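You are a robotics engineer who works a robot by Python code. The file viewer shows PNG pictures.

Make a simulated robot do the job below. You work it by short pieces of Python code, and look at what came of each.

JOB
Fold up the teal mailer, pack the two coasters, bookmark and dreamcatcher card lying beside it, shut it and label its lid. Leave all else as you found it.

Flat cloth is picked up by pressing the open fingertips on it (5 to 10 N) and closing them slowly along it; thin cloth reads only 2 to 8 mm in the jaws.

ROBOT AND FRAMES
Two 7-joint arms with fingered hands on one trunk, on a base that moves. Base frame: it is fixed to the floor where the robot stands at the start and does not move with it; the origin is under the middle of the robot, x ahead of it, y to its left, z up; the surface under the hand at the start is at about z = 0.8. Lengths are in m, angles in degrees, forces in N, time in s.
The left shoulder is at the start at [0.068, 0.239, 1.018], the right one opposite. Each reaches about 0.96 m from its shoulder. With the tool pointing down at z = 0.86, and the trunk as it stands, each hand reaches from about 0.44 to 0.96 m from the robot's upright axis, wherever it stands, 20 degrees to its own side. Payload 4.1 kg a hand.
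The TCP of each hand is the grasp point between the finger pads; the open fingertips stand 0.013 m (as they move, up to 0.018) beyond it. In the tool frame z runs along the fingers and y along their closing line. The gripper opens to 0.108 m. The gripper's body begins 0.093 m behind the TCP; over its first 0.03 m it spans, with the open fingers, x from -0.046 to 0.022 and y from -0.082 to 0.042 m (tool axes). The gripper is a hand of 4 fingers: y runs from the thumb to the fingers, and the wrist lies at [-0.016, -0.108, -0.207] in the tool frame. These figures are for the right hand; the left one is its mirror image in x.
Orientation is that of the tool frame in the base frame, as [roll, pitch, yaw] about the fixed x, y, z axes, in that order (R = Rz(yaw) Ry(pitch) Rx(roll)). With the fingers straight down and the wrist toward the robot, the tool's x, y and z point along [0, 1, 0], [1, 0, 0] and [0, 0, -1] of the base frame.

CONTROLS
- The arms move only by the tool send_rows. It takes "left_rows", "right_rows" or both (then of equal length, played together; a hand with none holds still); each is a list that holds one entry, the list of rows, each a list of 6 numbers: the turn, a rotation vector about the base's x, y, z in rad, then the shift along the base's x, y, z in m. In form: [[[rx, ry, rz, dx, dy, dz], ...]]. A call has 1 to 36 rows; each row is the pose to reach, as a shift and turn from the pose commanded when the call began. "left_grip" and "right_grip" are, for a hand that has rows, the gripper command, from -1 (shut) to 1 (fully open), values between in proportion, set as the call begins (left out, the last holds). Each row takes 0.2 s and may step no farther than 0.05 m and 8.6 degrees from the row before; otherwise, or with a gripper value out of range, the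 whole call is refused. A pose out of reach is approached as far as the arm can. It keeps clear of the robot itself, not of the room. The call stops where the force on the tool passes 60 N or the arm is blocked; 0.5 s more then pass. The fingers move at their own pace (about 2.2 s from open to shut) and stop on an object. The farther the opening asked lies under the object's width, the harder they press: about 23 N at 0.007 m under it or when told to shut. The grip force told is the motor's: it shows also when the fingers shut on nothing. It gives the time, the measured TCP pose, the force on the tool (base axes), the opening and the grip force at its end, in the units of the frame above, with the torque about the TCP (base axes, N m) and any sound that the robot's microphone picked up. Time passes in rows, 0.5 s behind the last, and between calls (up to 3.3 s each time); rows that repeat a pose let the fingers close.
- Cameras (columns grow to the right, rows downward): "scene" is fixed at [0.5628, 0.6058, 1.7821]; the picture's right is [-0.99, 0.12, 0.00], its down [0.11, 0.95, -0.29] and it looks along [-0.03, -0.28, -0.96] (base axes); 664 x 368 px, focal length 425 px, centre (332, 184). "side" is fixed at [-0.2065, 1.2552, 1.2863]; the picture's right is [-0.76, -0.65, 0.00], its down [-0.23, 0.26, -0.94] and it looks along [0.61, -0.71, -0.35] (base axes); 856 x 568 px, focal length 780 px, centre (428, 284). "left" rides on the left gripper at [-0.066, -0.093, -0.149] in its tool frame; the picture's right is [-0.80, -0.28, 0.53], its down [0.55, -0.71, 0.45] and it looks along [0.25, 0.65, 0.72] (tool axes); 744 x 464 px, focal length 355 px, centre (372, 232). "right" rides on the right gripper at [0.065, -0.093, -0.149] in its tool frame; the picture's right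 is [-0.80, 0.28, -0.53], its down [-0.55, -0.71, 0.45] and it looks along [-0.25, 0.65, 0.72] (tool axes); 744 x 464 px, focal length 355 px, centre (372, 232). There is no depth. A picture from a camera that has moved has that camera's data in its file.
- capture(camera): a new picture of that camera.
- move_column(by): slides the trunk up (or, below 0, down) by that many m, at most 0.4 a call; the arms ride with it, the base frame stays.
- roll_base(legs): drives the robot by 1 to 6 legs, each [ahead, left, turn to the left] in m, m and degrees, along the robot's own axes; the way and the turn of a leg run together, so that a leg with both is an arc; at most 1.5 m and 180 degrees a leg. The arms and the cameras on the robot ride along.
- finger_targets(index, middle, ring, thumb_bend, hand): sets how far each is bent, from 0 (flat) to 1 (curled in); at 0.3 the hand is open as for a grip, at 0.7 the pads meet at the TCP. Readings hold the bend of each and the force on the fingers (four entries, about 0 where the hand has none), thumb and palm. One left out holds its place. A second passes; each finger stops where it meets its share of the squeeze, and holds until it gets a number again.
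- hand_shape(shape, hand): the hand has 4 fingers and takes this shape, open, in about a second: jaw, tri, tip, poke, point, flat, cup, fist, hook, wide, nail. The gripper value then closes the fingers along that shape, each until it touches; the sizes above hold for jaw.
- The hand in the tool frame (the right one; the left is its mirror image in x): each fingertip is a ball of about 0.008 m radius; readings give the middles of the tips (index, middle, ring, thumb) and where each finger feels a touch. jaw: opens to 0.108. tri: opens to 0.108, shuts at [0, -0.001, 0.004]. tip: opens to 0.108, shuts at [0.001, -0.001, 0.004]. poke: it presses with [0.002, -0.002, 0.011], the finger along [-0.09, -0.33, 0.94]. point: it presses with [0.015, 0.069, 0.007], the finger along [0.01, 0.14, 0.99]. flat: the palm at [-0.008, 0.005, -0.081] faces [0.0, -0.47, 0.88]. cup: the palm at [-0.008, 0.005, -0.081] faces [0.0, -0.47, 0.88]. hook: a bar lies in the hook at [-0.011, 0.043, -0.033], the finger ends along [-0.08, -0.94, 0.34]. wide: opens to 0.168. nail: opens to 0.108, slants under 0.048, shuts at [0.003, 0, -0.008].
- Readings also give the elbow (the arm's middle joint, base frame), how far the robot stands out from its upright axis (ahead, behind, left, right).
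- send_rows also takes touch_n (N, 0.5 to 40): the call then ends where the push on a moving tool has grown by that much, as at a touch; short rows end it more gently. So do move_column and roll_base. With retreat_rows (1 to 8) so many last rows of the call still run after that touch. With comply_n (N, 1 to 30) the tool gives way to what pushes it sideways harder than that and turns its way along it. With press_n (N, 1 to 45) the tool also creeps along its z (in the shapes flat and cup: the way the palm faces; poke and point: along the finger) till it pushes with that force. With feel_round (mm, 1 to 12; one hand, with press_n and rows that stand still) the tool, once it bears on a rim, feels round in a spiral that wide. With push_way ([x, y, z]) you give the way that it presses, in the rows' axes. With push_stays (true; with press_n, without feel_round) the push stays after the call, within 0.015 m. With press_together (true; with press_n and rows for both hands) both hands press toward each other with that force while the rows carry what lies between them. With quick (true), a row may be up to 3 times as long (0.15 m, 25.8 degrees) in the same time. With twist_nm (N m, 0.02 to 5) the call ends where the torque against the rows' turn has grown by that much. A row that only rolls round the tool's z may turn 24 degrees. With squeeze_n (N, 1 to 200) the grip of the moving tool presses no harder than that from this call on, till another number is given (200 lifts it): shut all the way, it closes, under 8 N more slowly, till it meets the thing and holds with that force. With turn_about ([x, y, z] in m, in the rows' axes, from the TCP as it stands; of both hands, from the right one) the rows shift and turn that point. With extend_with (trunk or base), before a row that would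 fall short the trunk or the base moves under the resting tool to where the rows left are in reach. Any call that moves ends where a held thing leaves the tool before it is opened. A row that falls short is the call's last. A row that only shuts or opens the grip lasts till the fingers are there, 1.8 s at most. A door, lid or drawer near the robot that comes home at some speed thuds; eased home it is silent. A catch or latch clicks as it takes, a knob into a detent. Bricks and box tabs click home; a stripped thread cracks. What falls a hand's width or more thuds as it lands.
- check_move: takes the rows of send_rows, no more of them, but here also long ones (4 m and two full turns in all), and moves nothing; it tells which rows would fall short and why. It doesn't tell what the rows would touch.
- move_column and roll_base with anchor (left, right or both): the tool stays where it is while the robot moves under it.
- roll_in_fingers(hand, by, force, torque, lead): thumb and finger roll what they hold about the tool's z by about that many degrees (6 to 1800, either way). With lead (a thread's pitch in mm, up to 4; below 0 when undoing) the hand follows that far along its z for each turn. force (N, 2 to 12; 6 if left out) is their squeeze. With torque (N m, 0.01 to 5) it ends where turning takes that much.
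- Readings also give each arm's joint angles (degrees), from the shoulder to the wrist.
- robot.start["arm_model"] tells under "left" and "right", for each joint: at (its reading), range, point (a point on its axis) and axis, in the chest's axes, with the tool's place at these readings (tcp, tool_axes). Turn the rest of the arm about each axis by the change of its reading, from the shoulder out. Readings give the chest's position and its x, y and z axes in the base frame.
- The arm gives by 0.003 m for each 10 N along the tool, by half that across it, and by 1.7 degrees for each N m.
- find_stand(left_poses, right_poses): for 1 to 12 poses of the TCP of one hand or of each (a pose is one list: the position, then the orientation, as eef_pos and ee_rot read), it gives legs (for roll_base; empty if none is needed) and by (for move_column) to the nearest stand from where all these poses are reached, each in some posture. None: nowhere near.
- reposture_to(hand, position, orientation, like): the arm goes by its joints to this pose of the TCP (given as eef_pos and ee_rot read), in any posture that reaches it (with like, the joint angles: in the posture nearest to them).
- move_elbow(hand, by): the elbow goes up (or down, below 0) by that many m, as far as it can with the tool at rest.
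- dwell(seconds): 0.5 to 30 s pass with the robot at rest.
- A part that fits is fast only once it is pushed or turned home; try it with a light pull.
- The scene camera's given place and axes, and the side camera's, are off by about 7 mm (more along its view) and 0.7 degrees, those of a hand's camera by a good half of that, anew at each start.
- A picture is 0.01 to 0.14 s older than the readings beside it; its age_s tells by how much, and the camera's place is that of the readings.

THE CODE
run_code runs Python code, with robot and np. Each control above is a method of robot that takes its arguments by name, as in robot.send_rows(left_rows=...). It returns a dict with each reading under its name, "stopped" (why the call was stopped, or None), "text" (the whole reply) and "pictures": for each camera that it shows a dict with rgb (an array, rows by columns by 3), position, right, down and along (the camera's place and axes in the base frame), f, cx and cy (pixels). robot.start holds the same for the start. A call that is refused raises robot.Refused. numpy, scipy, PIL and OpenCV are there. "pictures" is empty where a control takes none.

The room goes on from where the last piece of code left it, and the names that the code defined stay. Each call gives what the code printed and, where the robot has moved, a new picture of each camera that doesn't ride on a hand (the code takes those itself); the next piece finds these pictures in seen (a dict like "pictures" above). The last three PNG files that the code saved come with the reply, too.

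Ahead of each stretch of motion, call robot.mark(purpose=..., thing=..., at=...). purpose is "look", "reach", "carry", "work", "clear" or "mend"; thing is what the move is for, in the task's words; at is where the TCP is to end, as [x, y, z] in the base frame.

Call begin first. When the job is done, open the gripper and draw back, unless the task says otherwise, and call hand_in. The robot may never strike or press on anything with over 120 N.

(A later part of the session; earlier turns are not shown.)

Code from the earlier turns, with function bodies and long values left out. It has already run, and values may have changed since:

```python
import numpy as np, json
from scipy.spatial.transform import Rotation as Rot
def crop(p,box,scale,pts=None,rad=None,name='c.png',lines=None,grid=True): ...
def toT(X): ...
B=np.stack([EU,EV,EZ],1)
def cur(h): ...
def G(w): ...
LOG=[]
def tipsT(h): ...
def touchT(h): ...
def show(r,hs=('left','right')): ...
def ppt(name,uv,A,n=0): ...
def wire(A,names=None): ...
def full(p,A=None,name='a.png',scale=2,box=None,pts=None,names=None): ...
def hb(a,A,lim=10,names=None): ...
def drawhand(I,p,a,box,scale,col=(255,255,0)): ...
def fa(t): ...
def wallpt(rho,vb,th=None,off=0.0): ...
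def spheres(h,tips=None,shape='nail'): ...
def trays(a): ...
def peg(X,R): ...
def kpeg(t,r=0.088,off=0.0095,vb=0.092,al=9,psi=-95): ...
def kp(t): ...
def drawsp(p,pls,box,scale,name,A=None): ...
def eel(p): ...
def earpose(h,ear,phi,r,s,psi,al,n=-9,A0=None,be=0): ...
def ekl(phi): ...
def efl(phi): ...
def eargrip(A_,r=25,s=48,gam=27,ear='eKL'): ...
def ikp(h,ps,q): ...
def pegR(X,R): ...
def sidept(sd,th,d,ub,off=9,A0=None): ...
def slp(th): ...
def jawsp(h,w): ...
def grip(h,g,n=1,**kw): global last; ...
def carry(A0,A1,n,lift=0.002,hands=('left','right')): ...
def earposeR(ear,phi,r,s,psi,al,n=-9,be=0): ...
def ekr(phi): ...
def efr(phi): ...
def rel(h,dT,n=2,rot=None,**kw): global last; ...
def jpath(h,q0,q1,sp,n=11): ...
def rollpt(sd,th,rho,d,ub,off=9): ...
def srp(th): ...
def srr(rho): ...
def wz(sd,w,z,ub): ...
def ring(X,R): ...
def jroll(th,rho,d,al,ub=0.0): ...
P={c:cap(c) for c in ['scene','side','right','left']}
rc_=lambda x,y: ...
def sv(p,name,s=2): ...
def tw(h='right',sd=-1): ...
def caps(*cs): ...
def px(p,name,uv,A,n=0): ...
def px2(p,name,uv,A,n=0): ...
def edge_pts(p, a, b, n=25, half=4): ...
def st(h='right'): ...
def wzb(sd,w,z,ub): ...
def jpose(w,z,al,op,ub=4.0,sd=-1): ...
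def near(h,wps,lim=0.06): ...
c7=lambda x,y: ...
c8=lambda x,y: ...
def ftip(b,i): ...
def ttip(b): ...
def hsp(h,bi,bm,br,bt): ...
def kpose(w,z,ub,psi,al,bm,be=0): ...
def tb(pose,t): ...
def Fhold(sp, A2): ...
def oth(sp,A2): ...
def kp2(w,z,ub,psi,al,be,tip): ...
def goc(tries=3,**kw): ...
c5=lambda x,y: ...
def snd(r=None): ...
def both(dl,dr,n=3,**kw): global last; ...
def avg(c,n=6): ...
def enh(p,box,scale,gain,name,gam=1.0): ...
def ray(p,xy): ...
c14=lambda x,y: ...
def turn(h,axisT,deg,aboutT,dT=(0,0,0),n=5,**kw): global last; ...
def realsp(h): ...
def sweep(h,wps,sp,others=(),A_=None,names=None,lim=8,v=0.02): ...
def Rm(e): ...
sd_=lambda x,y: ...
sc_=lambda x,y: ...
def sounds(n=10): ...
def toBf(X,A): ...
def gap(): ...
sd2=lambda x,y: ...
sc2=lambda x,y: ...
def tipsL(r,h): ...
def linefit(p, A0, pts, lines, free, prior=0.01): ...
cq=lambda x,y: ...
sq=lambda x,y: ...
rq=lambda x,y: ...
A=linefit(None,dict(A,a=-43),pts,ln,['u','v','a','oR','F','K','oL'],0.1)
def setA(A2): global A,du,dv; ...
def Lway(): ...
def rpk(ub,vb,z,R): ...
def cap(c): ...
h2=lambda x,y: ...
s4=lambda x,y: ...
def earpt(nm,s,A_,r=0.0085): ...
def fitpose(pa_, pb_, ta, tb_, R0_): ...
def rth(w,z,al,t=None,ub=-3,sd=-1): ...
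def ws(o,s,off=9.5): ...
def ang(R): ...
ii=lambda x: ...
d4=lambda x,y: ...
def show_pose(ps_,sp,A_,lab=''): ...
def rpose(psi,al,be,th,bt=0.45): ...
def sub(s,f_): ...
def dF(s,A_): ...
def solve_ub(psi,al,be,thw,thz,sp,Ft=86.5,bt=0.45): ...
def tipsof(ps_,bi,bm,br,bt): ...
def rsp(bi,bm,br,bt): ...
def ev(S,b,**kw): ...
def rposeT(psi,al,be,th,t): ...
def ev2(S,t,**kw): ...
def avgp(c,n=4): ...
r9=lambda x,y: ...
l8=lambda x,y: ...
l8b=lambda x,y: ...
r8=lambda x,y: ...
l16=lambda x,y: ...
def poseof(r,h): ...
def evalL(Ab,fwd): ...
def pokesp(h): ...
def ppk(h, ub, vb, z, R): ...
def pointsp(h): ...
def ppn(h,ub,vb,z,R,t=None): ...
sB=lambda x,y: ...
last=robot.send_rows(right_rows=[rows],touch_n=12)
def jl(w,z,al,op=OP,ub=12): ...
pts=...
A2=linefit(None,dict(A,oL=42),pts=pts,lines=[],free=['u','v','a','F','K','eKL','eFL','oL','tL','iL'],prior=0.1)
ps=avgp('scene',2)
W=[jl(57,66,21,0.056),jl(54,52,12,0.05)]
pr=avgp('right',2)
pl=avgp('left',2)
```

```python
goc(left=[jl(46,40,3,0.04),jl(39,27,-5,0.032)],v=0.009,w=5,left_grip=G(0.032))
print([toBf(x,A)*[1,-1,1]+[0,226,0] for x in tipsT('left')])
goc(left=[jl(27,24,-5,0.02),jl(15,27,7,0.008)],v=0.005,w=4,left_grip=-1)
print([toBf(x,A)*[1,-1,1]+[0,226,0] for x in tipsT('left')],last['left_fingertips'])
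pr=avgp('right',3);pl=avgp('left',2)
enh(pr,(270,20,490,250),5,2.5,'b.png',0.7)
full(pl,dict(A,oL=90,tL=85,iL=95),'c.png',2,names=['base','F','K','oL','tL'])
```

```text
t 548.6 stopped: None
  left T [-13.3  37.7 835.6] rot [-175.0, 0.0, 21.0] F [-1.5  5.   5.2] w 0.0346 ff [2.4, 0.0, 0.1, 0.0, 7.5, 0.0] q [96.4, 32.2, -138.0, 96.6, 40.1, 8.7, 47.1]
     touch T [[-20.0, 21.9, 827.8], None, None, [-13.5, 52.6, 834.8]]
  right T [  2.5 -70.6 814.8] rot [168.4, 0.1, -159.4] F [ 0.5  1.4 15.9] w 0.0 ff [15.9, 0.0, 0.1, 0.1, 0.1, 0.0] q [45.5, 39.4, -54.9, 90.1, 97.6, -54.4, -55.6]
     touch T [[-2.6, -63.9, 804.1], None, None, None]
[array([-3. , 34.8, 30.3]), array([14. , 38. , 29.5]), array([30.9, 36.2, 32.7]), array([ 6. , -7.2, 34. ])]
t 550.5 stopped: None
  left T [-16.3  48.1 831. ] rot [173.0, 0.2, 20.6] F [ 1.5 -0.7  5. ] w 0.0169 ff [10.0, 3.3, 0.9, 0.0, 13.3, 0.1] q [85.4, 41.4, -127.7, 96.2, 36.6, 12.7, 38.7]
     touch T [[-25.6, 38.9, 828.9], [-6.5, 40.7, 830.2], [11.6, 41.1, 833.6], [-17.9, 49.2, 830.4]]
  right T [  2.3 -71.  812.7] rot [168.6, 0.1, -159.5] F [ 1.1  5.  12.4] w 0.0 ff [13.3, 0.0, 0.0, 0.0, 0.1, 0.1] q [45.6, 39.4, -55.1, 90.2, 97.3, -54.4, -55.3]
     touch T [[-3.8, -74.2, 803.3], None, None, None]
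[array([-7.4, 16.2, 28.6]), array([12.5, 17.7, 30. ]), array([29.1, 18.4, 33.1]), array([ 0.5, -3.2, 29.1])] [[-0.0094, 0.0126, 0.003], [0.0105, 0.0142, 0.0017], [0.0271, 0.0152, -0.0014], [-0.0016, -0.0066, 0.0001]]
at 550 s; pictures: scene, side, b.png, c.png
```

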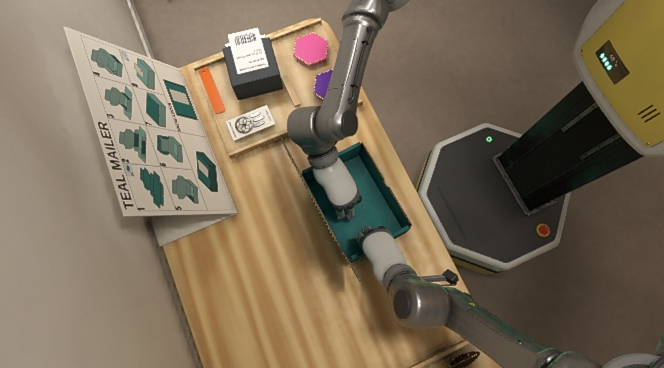

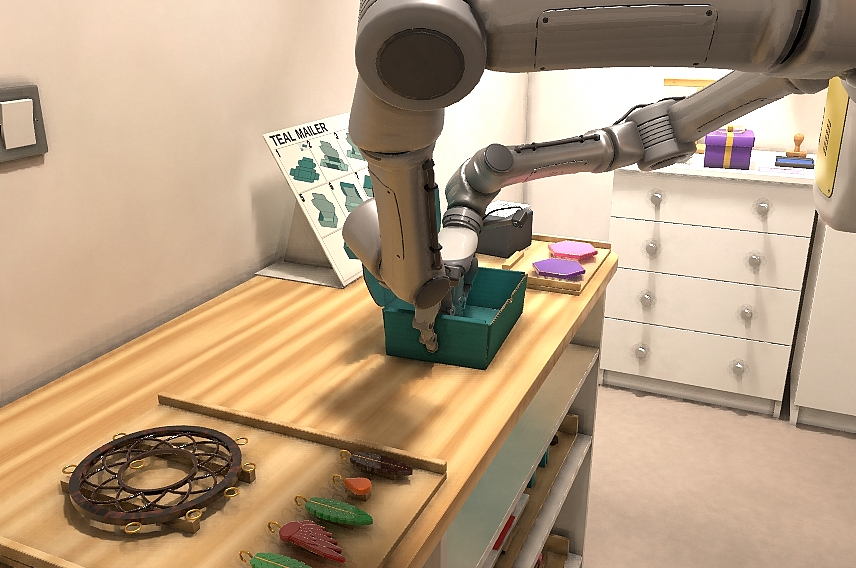

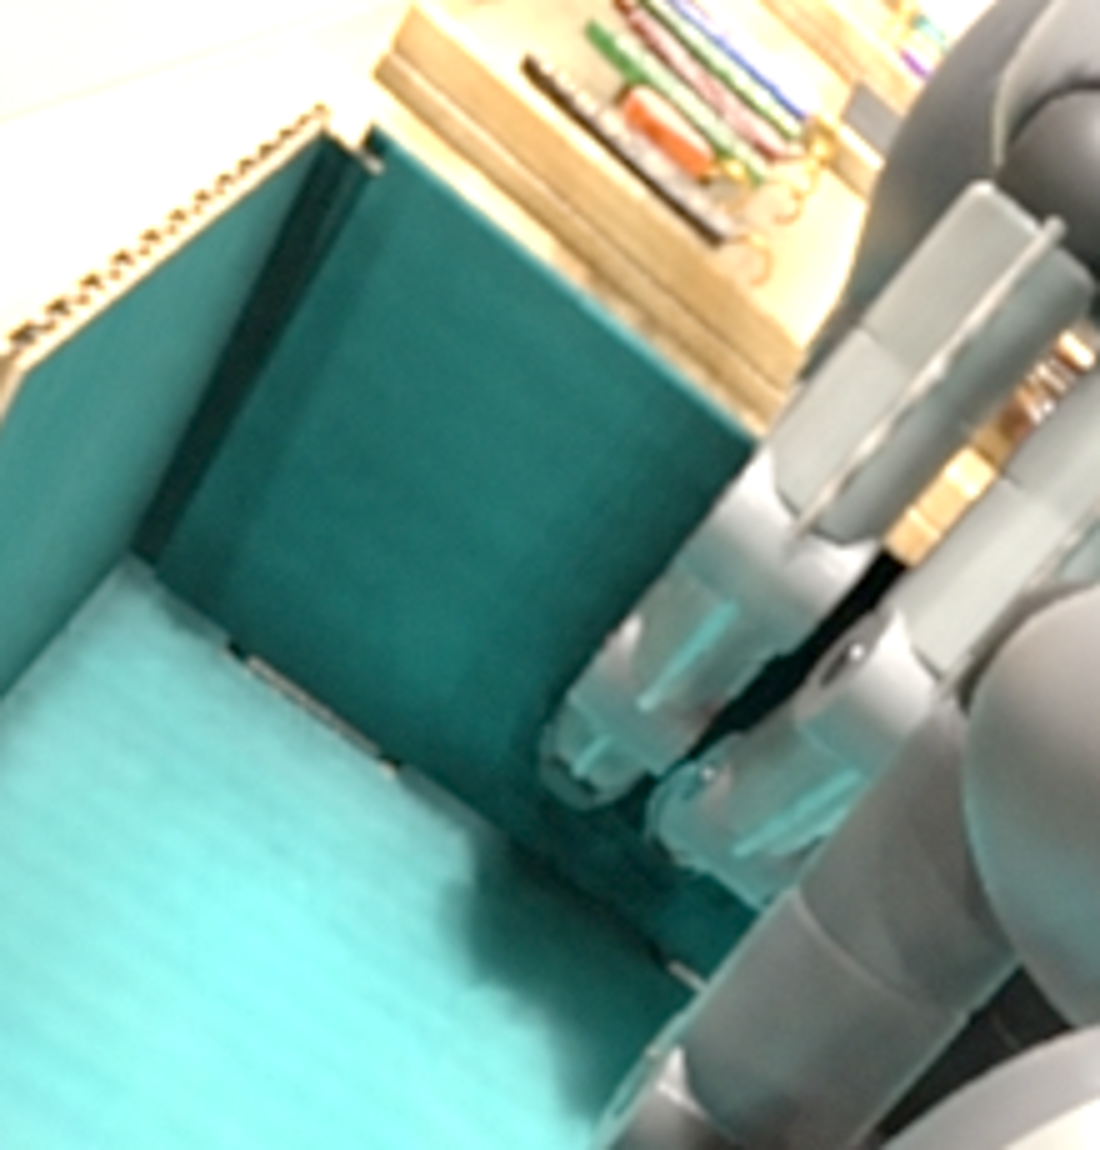

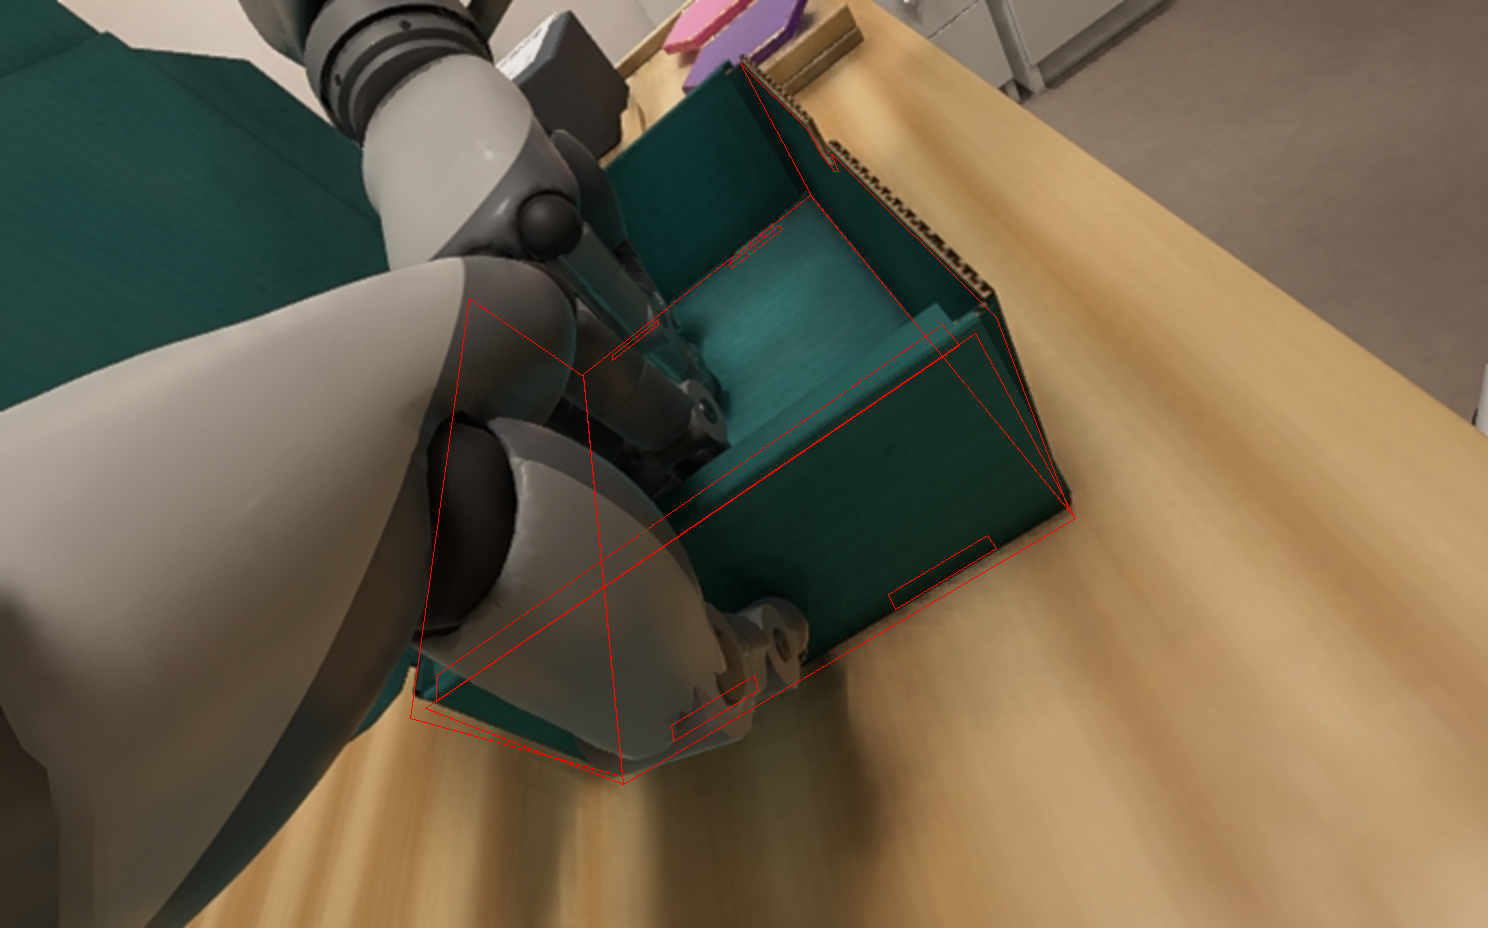

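```python
import inspect
caps()
print(P.keys())
print(A)
```

```text
dict_keys(['scene', 'side', 'right', 'left'])
{'u': -0.010700681525340396, 'v': -0.06147436453670852, 'a': 3.9750470351493163, 'F': 85.79454029699808, 'z': 0, 'pitch': 0, 'roll': 0, 'K': 83.01827244513687, 'lid': 1.4623700882290218, 'dL': 0, 'eKL': 82.79404629438874, 'eFL': 78.90271096372913, 'oL': 45.55730366169149, 'tL': 0.7907070867513971, 'iL': 0.8151546257579052, 'eKR': 90, 'eFR': 90, 'oR': 90, 'tR': 85.62759764824237, 'iR': 92, 'dR': 1}
at 550 s; pictures: none, as the robot has not moved
```

```python
A2=dict(A);A2.update(oL=90,tL=88,iL=92,eKL=90,eFL=90,v=A['v']-0.0035)
setA(A2)
full(P['left'],A,'a.png',2)
full(P['right'],A,'b.png',2)
crop(P['scene'],(270,130,470,340),4,None,None,'c.png',wire(A,None))
print(cur('left'),cur('right'))
print(last['text'])
```

```text
(array([-0.01625408,  0.0480591 ,  0.831     ]), array([[ 0.9978591 ,  0.06524534,  0.00450176],
       [ 0.06530724, -0.99039946, -0.12183544],
       [-0.00349065,  0.1218686 , -0.9925401 ]])) (array([ 0.00230956, -0.07104019,  0.8127    ]), array([[-0.99797612, -0.06265614, -0.01085684],
       [-0.06356584,  0.97826679,  0.19736636],
       [-0.00174533,  0.19765704, -0.98026968]]))
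time: 550.5
left_eef_pos: [0.4347, 0.4929, 0.831]
left_ee_rot: [173.0, 0.2, 20.6]
left_contact_force: [1.6, -0.2, 5.0]
left_wrist_torque: [-0.09, -0.01, -0.01]
left_gripper_width: 0.0169
left_gripper_force: 22.8
left_shape: jaw
left_bend: [0.67, 0.67, 0.66, 0.65]
left_finger forces: [10.0, 3.3, 0.9, 0.0, 13.3, 0.1]
left_fingertips: [[-0.0094, 0.0126, 0.003], [0.0105, 0.0142, 0.0017], [0.0271, 0.0152, -0.0014], [-0.0016, -0.0066, 0.0001]]
left_touch: [[-0.0099, 0.0082, 0.0032], [0.0093, 0.0078, 0.0017], [0.0273, 0.009, -0.0016], [-0.0016, -0.0013, 0.0005]]
left_joint angles: [85.4, 41.4, -127.7, 96.2, 36.6, 12.7, 38.7]
left_elbow: [0.2123, 0.7642, 1.2677]
right_eef_pos: [0.487, 0.3843, 0.8127]
right_ee_rot: [168.6, 0.1, -159.5]
right_contact_force: [-0.4, 5.1, 12.4]
right_wrist_torque: [-0.04, 0.06, -0.01]
right_gripper_width: 0.0
right_gripper_force: 0.1
right_shape: poke
right_bend: [0.73, 0.93, 0.95, 1.0]
right_finger forces: [13.3, 0.0, 0.0, 0.0, 0.1, 0.1]
right_fingertips: [[0.0038, -0.0074, 0.0004], [-0.0093, -0.0037, -0.0508], [-0.0269, -0.0082, -0.0585], [0.0062, -0.004, -0.0441]]
right_touch: [[0.0063, -0.0046, 0.0086], -, -, -]
right_joint angles: [45.6, 39.4, -55.1, 90.2, 97.3, -54.4, -55.3]
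right_elbow: [0.3566, -0.0252, 1.0674]
left joints allow a turn about the tool's z of: [290.0, -170.0]
trunk travel left (down, up): [-0.761, 0.179]
robot x, y, heading: [-0.1064, 0.279, 16.9]
stands out: [0.678, 0.289, 0.457, 0.505]
chest position: [-0.1049, 0.2788, 1.2553]
chest axes: [[0.957, 0.2902, -0.003], [-0.2902, 0.957, -0.0004], [0.0028, 0.0013, 1.0]]
at 550 s; pictures: a.png, b.png, c.png
```

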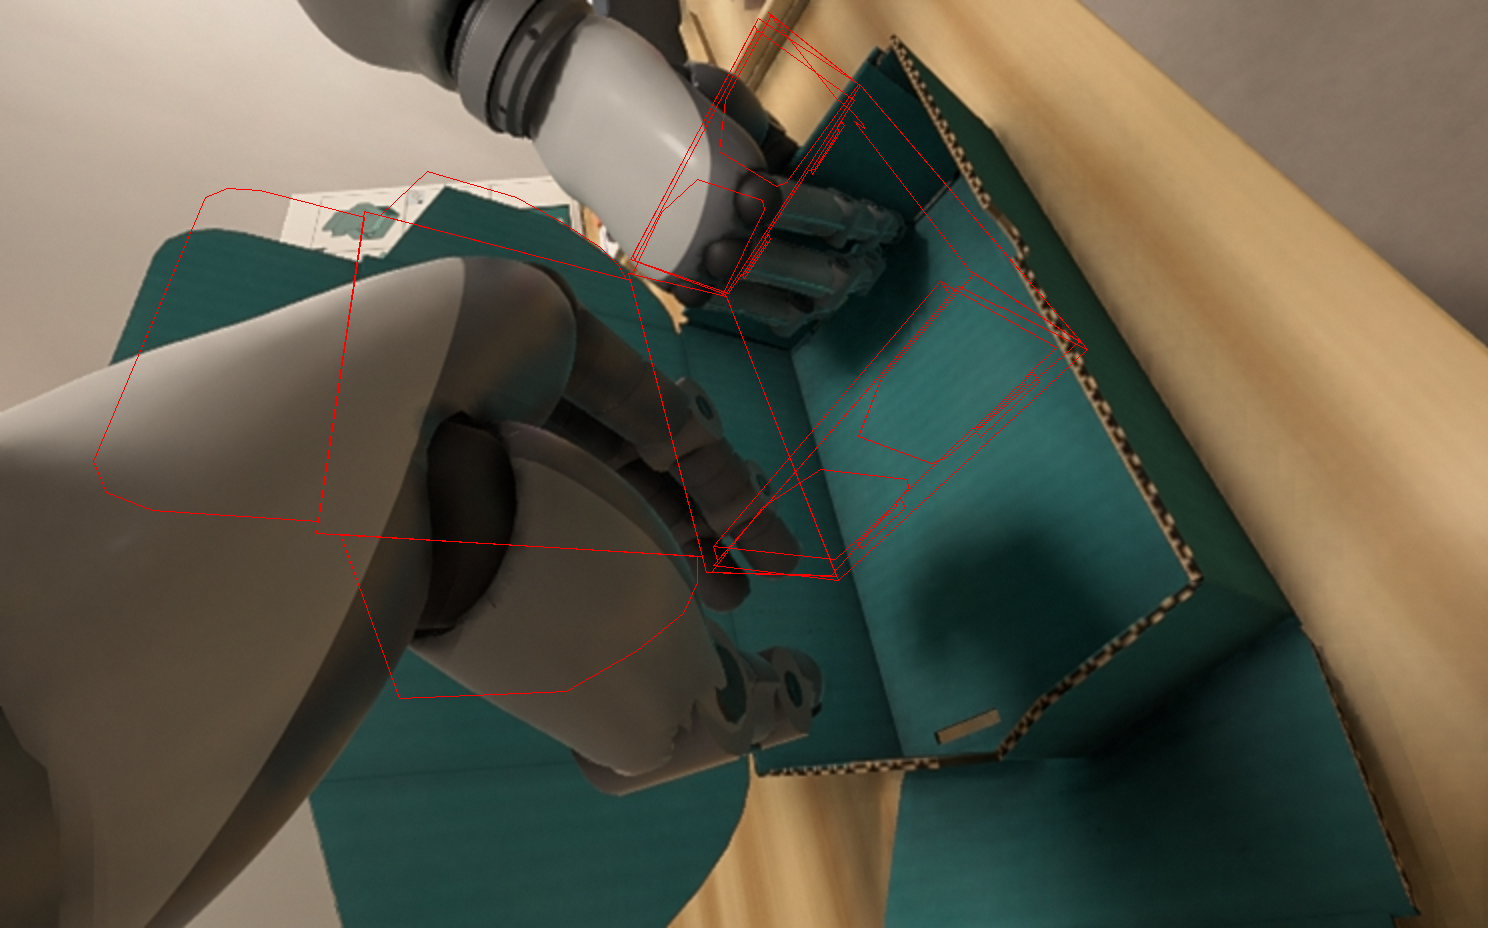

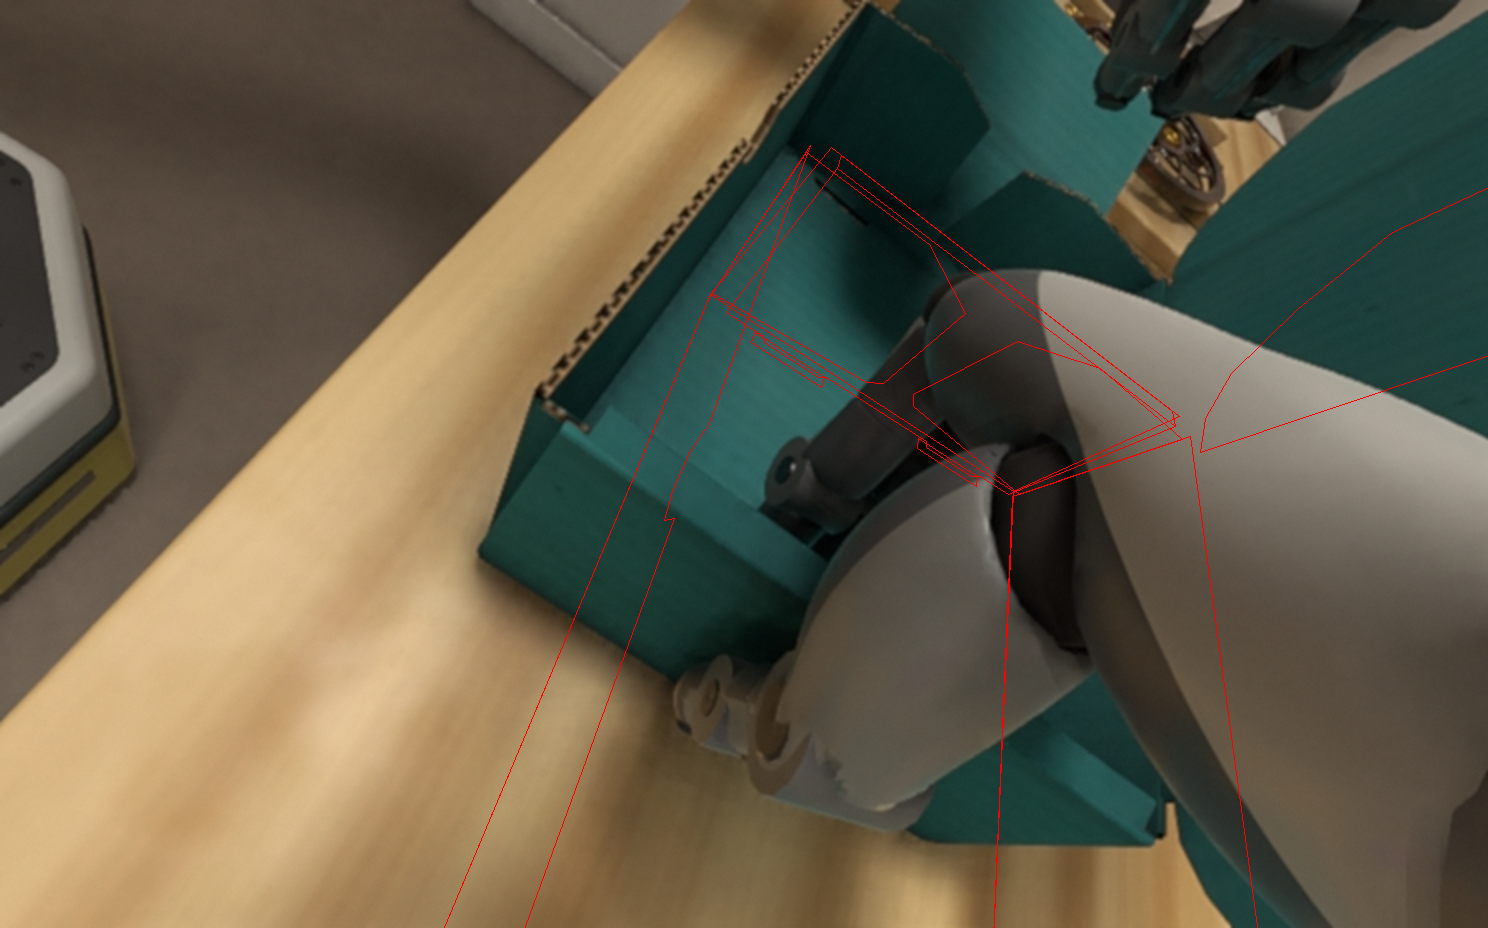

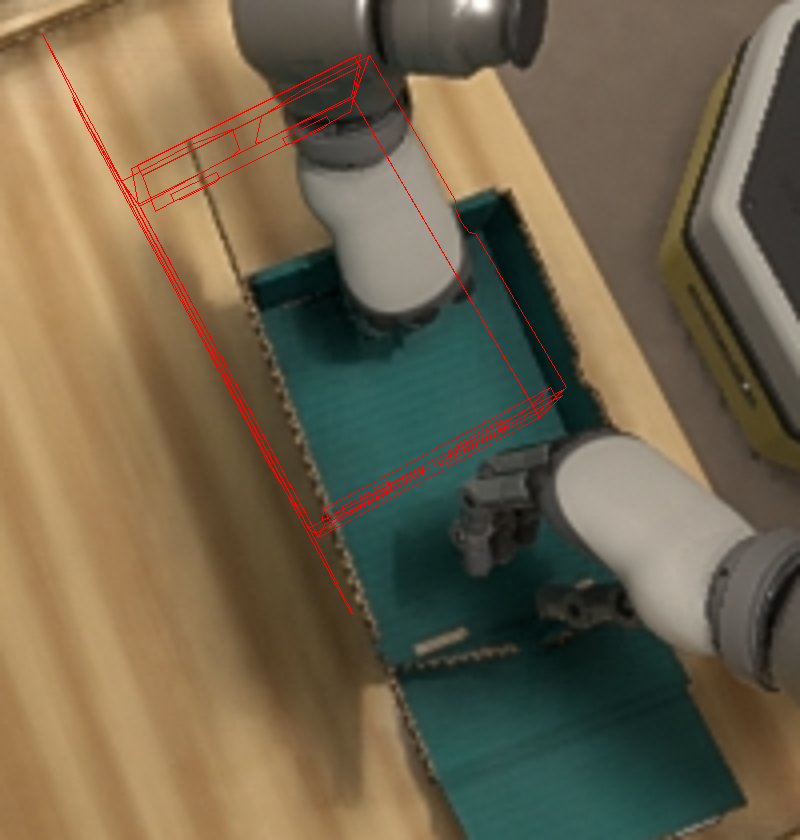

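```python
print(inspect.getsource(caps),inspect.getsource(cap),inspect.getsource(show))
P=caps()
full(P['left'],A,'a.png',2)
full(P['right'],A,'b.png',2)
crop(P['scene'],(270,130,470,340),4,None,None,'c.png',wire(A,None))
```

```text
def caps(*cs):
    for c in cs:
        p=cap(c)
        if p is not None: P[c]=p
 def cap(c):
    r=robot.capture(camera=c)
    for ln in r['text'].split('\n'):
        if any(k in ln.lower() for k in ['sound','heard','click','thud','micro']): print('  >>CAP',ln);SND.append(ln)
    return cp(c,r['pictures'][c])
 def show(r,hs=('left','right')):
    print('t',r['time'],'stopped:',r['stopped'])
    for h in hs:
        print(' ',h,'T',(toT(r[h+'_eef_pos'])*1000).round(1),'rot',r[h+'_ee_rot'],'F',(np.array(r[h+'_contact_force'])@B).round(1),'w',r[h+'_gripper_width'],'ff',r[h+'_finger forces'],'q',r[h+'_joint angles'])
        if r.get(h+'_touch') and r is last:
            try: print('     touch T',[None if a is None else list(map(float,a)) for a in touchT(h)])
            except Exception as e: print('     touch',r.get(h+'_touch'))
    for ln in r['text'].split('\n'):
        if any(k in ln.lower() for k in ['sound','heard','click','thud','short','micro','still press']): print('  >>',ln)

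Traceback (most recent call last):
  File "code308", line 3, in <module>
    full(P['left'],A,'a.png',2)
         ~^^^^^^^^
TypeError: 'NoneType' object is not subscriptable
at 550 s; pictures: none, as the robot has not moved
```

```python
P={}
def caps(*cs):
    for c in (cs or ('scene','side','left','right')):
        p=cap(c)
        if p is not None: P[c]=p
caps()
full(P['left'],A,'a.png',2)
full(P['right'],A,'b.png',2)
crop(P['scene'],(270,130,470,340),4,None,None,'c.png',wire(A,None))
```

```text
at 550 s; pictures: a.png, b.png, c.png
```

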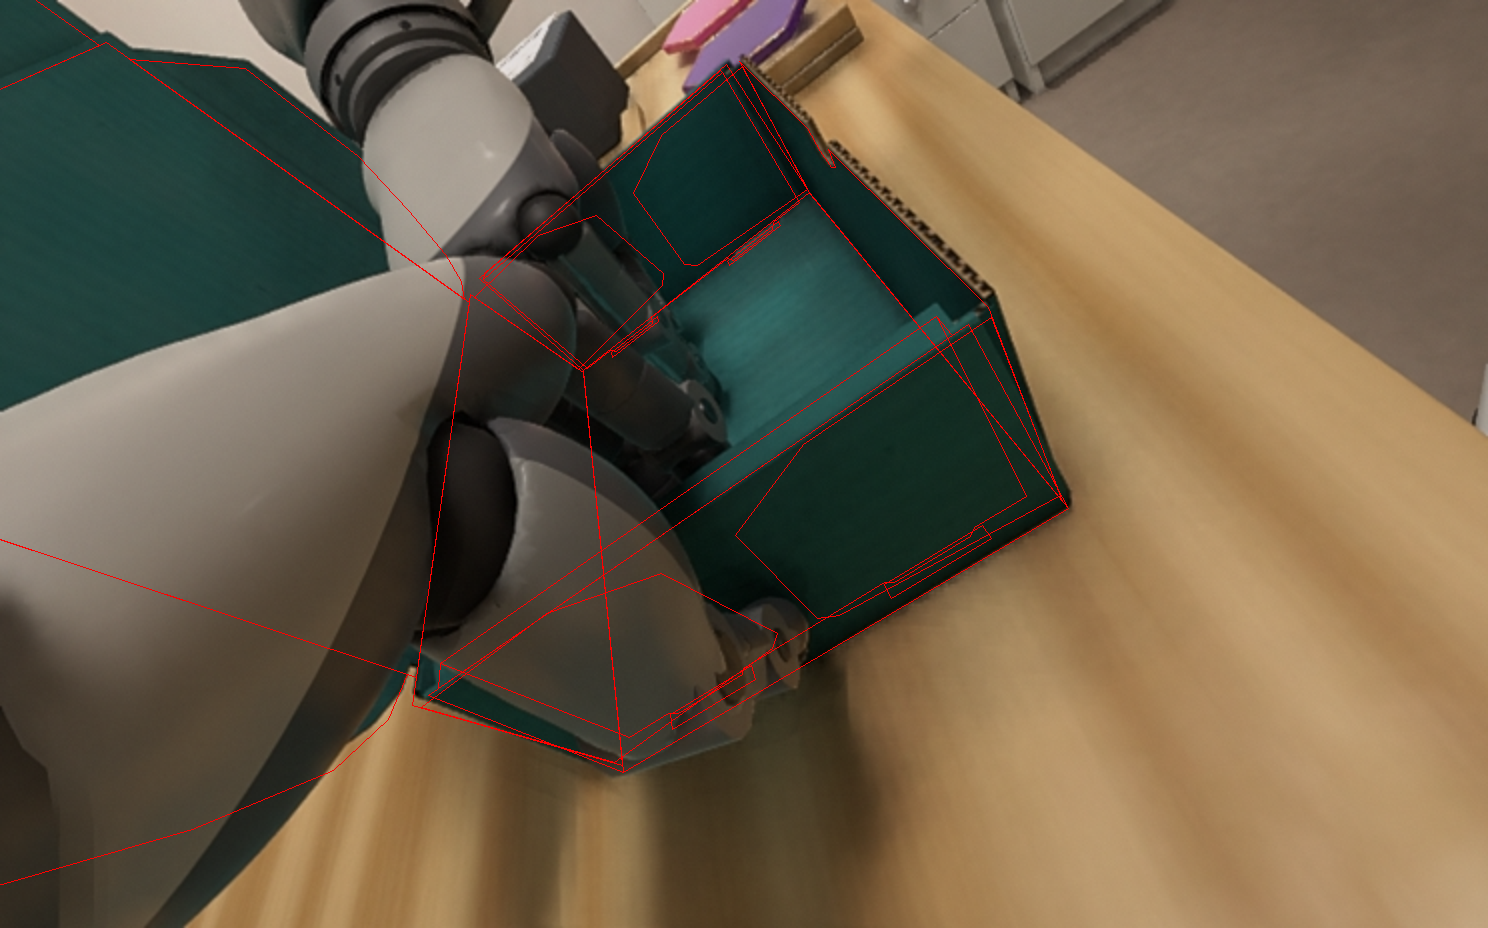

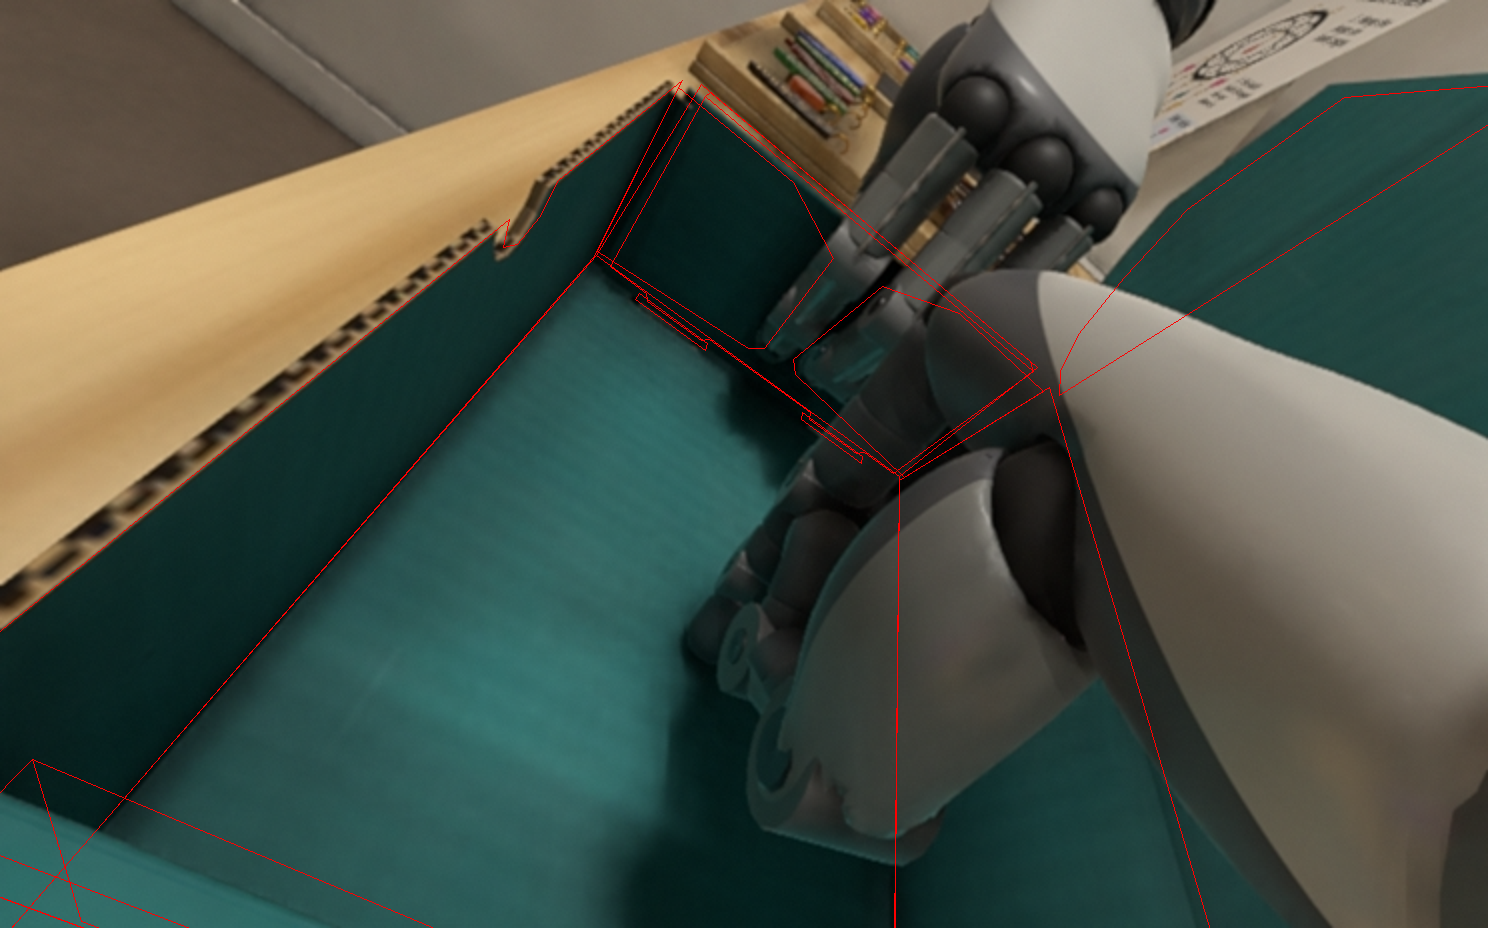

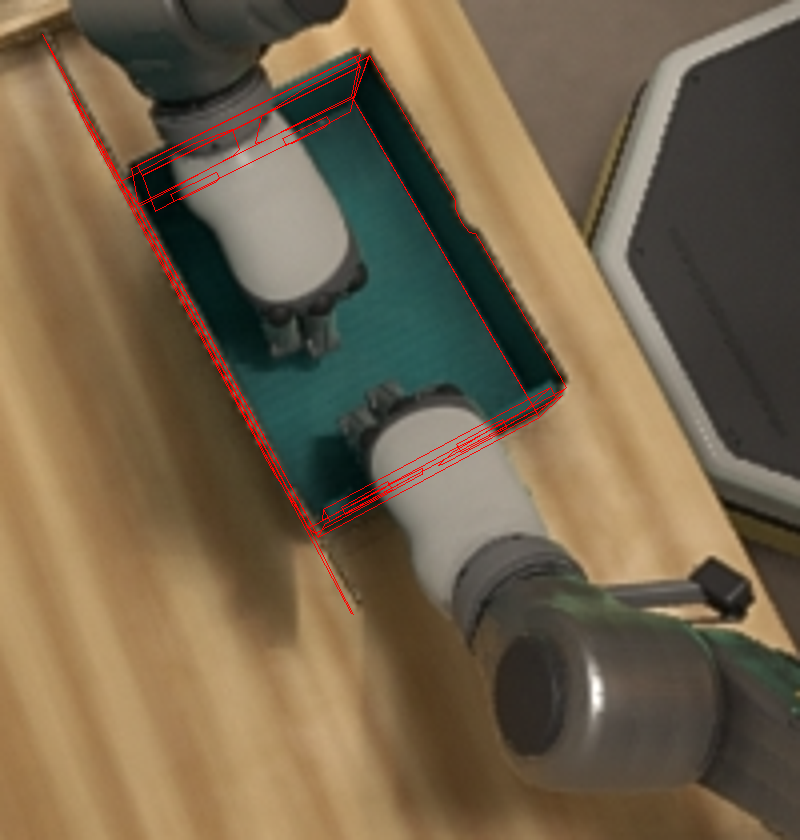

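```python
for i,r in enumerate(LOG):
    if 'click' in r['text'].lower(): print(i,len(LOG))
idx=[i for i,r in enumerate(LOG) if 'click' in r['text'].lower()][-1]
for r in LOG[idx-12:idx+4]:
    print('t',r['time'],r['stopped'])
    for h in ('left','right'):
        R=B.T@Rot.from_euler('xyz',r[h+'_ee_rot'],degrees=True).as_matrix()
        X=toT(r[h+'_eef_pos']);tips=np.array(r[h+'_fingertips'])
        print('  ',h,r[h+'_shape'],(X*1000).round(1),np.round(ang(R),0),'F',(np.array(r[h+'_contact_force'])@B).round(1),'idx',((X+R@tips[0])*1000).round(1),'ff',r[h+'_finger forces'],r[h+'_bend'])
    for ln in r['text'].split('\n'):
        if 'heard' in ln or 'click' in ln: print('   >>',ln)
print([toBf(x/1000,A) for x in touchT('left')])
print(touchT('left'))
```

```text
239 253
t 498.4 None
   left jaw [ 10.1 128.4 835.2] [-82   0  25] F [-1.2 -1.7  2.4] idx [  5.4 127.1 828.4] ff [12.7, 5.3, 4.8, 0.0, 20.3, 0.1] [0.7, 0.71, 0.71, 0.67]
   right jaw [-47.8 -66.8 821. ] [89 -4  0] F [1.1 3.2 5.1] idx [-55.2 -69.  818.2] ff [14.7, 2.7, 2.8, 0.1, 18.5, 0.0] [0.72, 0.72, 0.73, 0.56]
t 501.4 None
   left jaw [-25.8 118.9 923.1] [-82   0  25] F [-0.7 -0.4  0.2] idx [-29.5 101.7 915.8] ff [0.0, 0.0, 0.0, 0.0, 0.0, 0.0] [0.63, 0.63, 0.63, 0.62]
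   right jaw [-47.8 -66.9 821.1] [89 -4  0] F [0.7 0.3 6. ] idx [-55.1 -69.1 818.3] ff [14.9, 2.3, 2.1, 0.0, 18.8, 0.0] [0.72, 0.72, 0.73, 0.56]
t 502.9 None
   left point [-25.6 118.8 923. ] [-82   0  25] F [ 0.3 -0.4 -0.7] idx [-30.4  46.7 918.9] ff [0.0, 0.0, 0.0, 0.0, 0.0, 0.0] [0.26, 0.98, 0.98, 1.0]
   right jaw [-49.5 -67.6 821.6] [89 -4  0] F [ 0.4 -0.4  5.5] idx [-56.  -68.7 818.9] ff [15.0, 2.5, 1.9, 0.0, 19.1, 0.0] [0.72, 0.71, 0.72, 0.57]
t 506.8 None
   left point [-106.1  -99.3  889.3] [-25  10   0] F [ 0.1  0.3 -0.7] idx [ -53.1 -141.2  901.4] ff [0.0, 0.0, 0.1, 0.1, 0.0, 0.0] [0.28, 1.0, 1.0, 0.99]
   right jaw [ -12.2 -143.8  822.8] [93 -4  0] F [0.  0.1 1. ] idx [ -21.  -146.1  819.8] ff [14.6, 3.0, 2.4, 0.0, 20.7, 0.1] [0.71, 0.71, 0.72, 0.57]
t 510.5 None
   left point [-106.4  -99.1  891.1] [-25  10   0] F [-0.2  0.2  0. ] idx [ -53.3 -140.9  903.2] ff [0.1, 0.0, 0.0, 0.0, 0.0, 0.0] [0.28, 1.0, 1.0, 0.99]
   right jaw [ -12.5 -142.6  822.8] [93 -4  0] F [-0.6  0.4  0.6] idx [ -20.5 -144.5  819.8] ff [13.1, 2.7, 2.7, 0.0, 18.5, 0.0] [0.71, 0.71, 0.72, 0.57]
t 511.8 None
   left point [-106.8 -109.7  872.6] [-22  10   0] F [ 0.4 -0.1  0.2] idx [ -52.  -149.3  884.2] ff [0.0, 0.0, 0.0, 0.0, 0.0, 0.0] [0.28, 1.0, 1.0, 0.99]
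   right jaw [ -12.5 -142.5  822.8] [93 -4  0] F [-0.9 -0.1  0.4] idx [ -20.6 -144.4  819.8] ff [13.0, 2.6, 3.8, 0.0, 19.2, 0.1] [0.71, 0.71, 0.72, 0.57]
t 514.8 stopped in row 13 (left hand): the force on the tool changed by as much as was asked; the commanded pose now lies on the row's line, as far along as the tool got
   left point [-105.7 -112.1  865.4] [-22  12  -1] F [0.4 2.2 4.7] idx [ -51.1 -151.1  879.4] ff [5.3, 0.0, 0.0, 0.1, 0.0, 0.0] [0.28, 1.0, 1.0, 0.99]
   right jaw [ -12.6 -142.4  822.7] [93 -4  0] F [ 0.3 -0.4 -0.3] idx [ -21.  -145.5  819.9] ff [12.8, 2.3, 3.3, 0.0, 18.6, 0.0] [0.71, 0.71, 0.72, 0.57]
t 516.1 None
   left point [-107.3 -113.3  862.6] [-22  12   0] F [-4.8  2.6 14.5] idx [ -49.7 -152.7  878.4] ff [15.9, 0.1, 0.0, 0.1, 0.0, 0.0] [0.26, 1.0, 1.0, 0.99]
   right jaw [ -12.6 -142.8  822.7] [93 -4  0] F [ 2.2 -2.7 -0.7] idx [ -21.  -145.9  819.9] ff [12.3, 2.2, 2.7, 0.0, 19.3, 0.0] [0.71, 0.71, 0.72, 0.57]
t 517.8 None
   left point [-105.7 -112.4  863.1] [-22  12  -1] F [-1.1  2.3 15.5] idx [ -48.4 -150.7  877.7] ff [15.8, 0.1, 0.0, 0.0, 0.0, 0.0] [0.27, 1.0, 1.0, 0.99]
   right jaw [ -12.6 -142.8  822.4] [93 -4  0] F [ 0.1 -1.8 -0.6] idx [ -22.2 -127.5  817.5] ff [0.0, 0.0, 0.0, 0.1, 1.1, 0.1] [0.64, 0.64, 0.64, 0.59]
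t 520.4 None
   left point [-105.1 -113.1  862.9] [-22  12  -1] F [ 1.1  1.1 14.8] idx [ -49.  -151.6  878.3] ff [15.2, 0.0, 0.0, 0.0, 0.0, 0.0] [0.28, 1.0, 1.0, 0.99]
   right jaw [  10.4 -150.9  901.5] [93 12  0] F [0.2 0.4 0.3] idx [   1.  -134.8  901.2] ff [0.1, 0.0, 0.2, 0.0, 0.0, 0.0] [0.64, 0.64, 0.64, 0.64]
t 522.0 None
   left point [-105.5 -113.3  863.2] [-22  12  -1] F [ 0.5  0.6 15.2] idx [ -49.6 -151.9  878.4] ff [16.1, 0.0, 0.1, 0.0, 0.1, 0.0] [0.27, 1.0, 1.0, 0.99]
   right poke [  10.  -150.7  901.6] [93 12  0] F [ 0.5 -0.1  0.3] idx [   7.9 -145.4  897.9] ff [0.0, 0.1, 0.0, 0.0, 0.1, 0.0] [0.68, 0.92, 0.92, 1.0]
t 523.1 None
   left point [-105.2 -113.3  863.2] [-22  12  -1] F [ 1.7 -0.7 15.5] idx [ -49.2 -151.9  878.4] ff [16.0, 0.0, 0.0, 0.1, 0.0, 0.1] [0.28, 1.0, 1.0, 0.99]
   right poke [   6.7 -149.9  888.1] [94 14  0] F [-0.4  0.5  0. ] idx [   3.4 -148.2  885.5] ff [0.1, 0.0, 0.1, 0.1, 0.0, 0.1] [0.71, 0.93, 0.95, 1.0]
t 525.5 stopped in row 9 (right hand): the force on the tool changed by as much as was asked; the commanded pose now lies on the row's line, as far along as the tool got
   left point [-104.1 -113.2  864.9] [-22  13  -1] F [1.9 0.3 6.7] idx [ -53.2 -148.7  877.6] ff [6.9, 0.0, 0.0, 0.1, 0.0, 0.0] [0.32, 1.0, 1.0, 0.99]
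   right poke [   8.2 -152.9  881.7] [94 14  0] F [-0.6 -2.   3.6] idx [   5.  -151.9  878.3] ff [3.6, 0.0, 0.1, 0.1, 0.0, 0.0] [0.71, 0.93, 0.95, 1.0]
   >> heard: click, click
t 526.6 None
   left point [-106.  -113.8  865.5] [-22  13  -1] F [-1.2  2.2  4.7] idx [ -52.9 -150.7  878.9] ff [4.4, 0.1, 0.0, 0.0, 0.1, 0.1] [0.3, 1.0, 1.0, 0.99]
   right poke [   9.2 -150.3  881.2] [94 14  0] F [-1.5 -1.  15.2] idx [   6.1 -151.2  877.4] ff [16.0, 0.1, 0.1, 0.1, 0.0, 0.0] [0.71, 0.93, 0.95, 1.0]
t 528.6 None
   left point [-115.5  -94.5  906.4] [-26  11   0] F [ 0.6 -0.4  0.7] idx [ -63.2 -137.   918.8] ff [0.0, 0.0, 0.1, 0.0, 0.0, 0.1] [0.28, 1.0, 1.0, 0.99]
   right poke [   9.6 -152.1  881.2] [94 14  0] F [-0.8 -3.5 16.3] idx [   7.4 -150.6  877.7] ff [16.5, 0.0, 0.0, 0.0, 0.1, 0.0] [0.71, 0.93, 0.95, 1.0]
t 529.5 None
   left jaw [-115.4  -94.4  906.4] [-26  11   0] F [0.5 0.8 0. ] idx [ -66.5 -128.6  912.9] ff [0.0, 0.0, 0.0, 0.1, 0.1, 0.1] [0.31, 0.33, 0.33, 0.28]
   right poke [   9.8 -151.7  881.2] [94 14  0] F [-1.9 -2.9 16.6] idx [   7.5 -150.1  877.7] ff [16.5, 0.0, 0.0, 0.0, 0.0, 0.0] [0.71, 0.93, 0.95, 1.0]
[array([ -7.7, 217.7,  27.9]), array([ 11.5, 218.1,  29.2]), array([ 29.6, 217.3,  32.6]), array([  0.7, 227.4,  29.4])]
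[array([-25.6,  38.9, 828.9]), array([ -6.5,  40.7, 830.2]), array([ 11.6,  41.1, 833.6]), array([-17.9,  49.2, 830.4])]
at 550 s; pictures: none, as the robot has not moved
```

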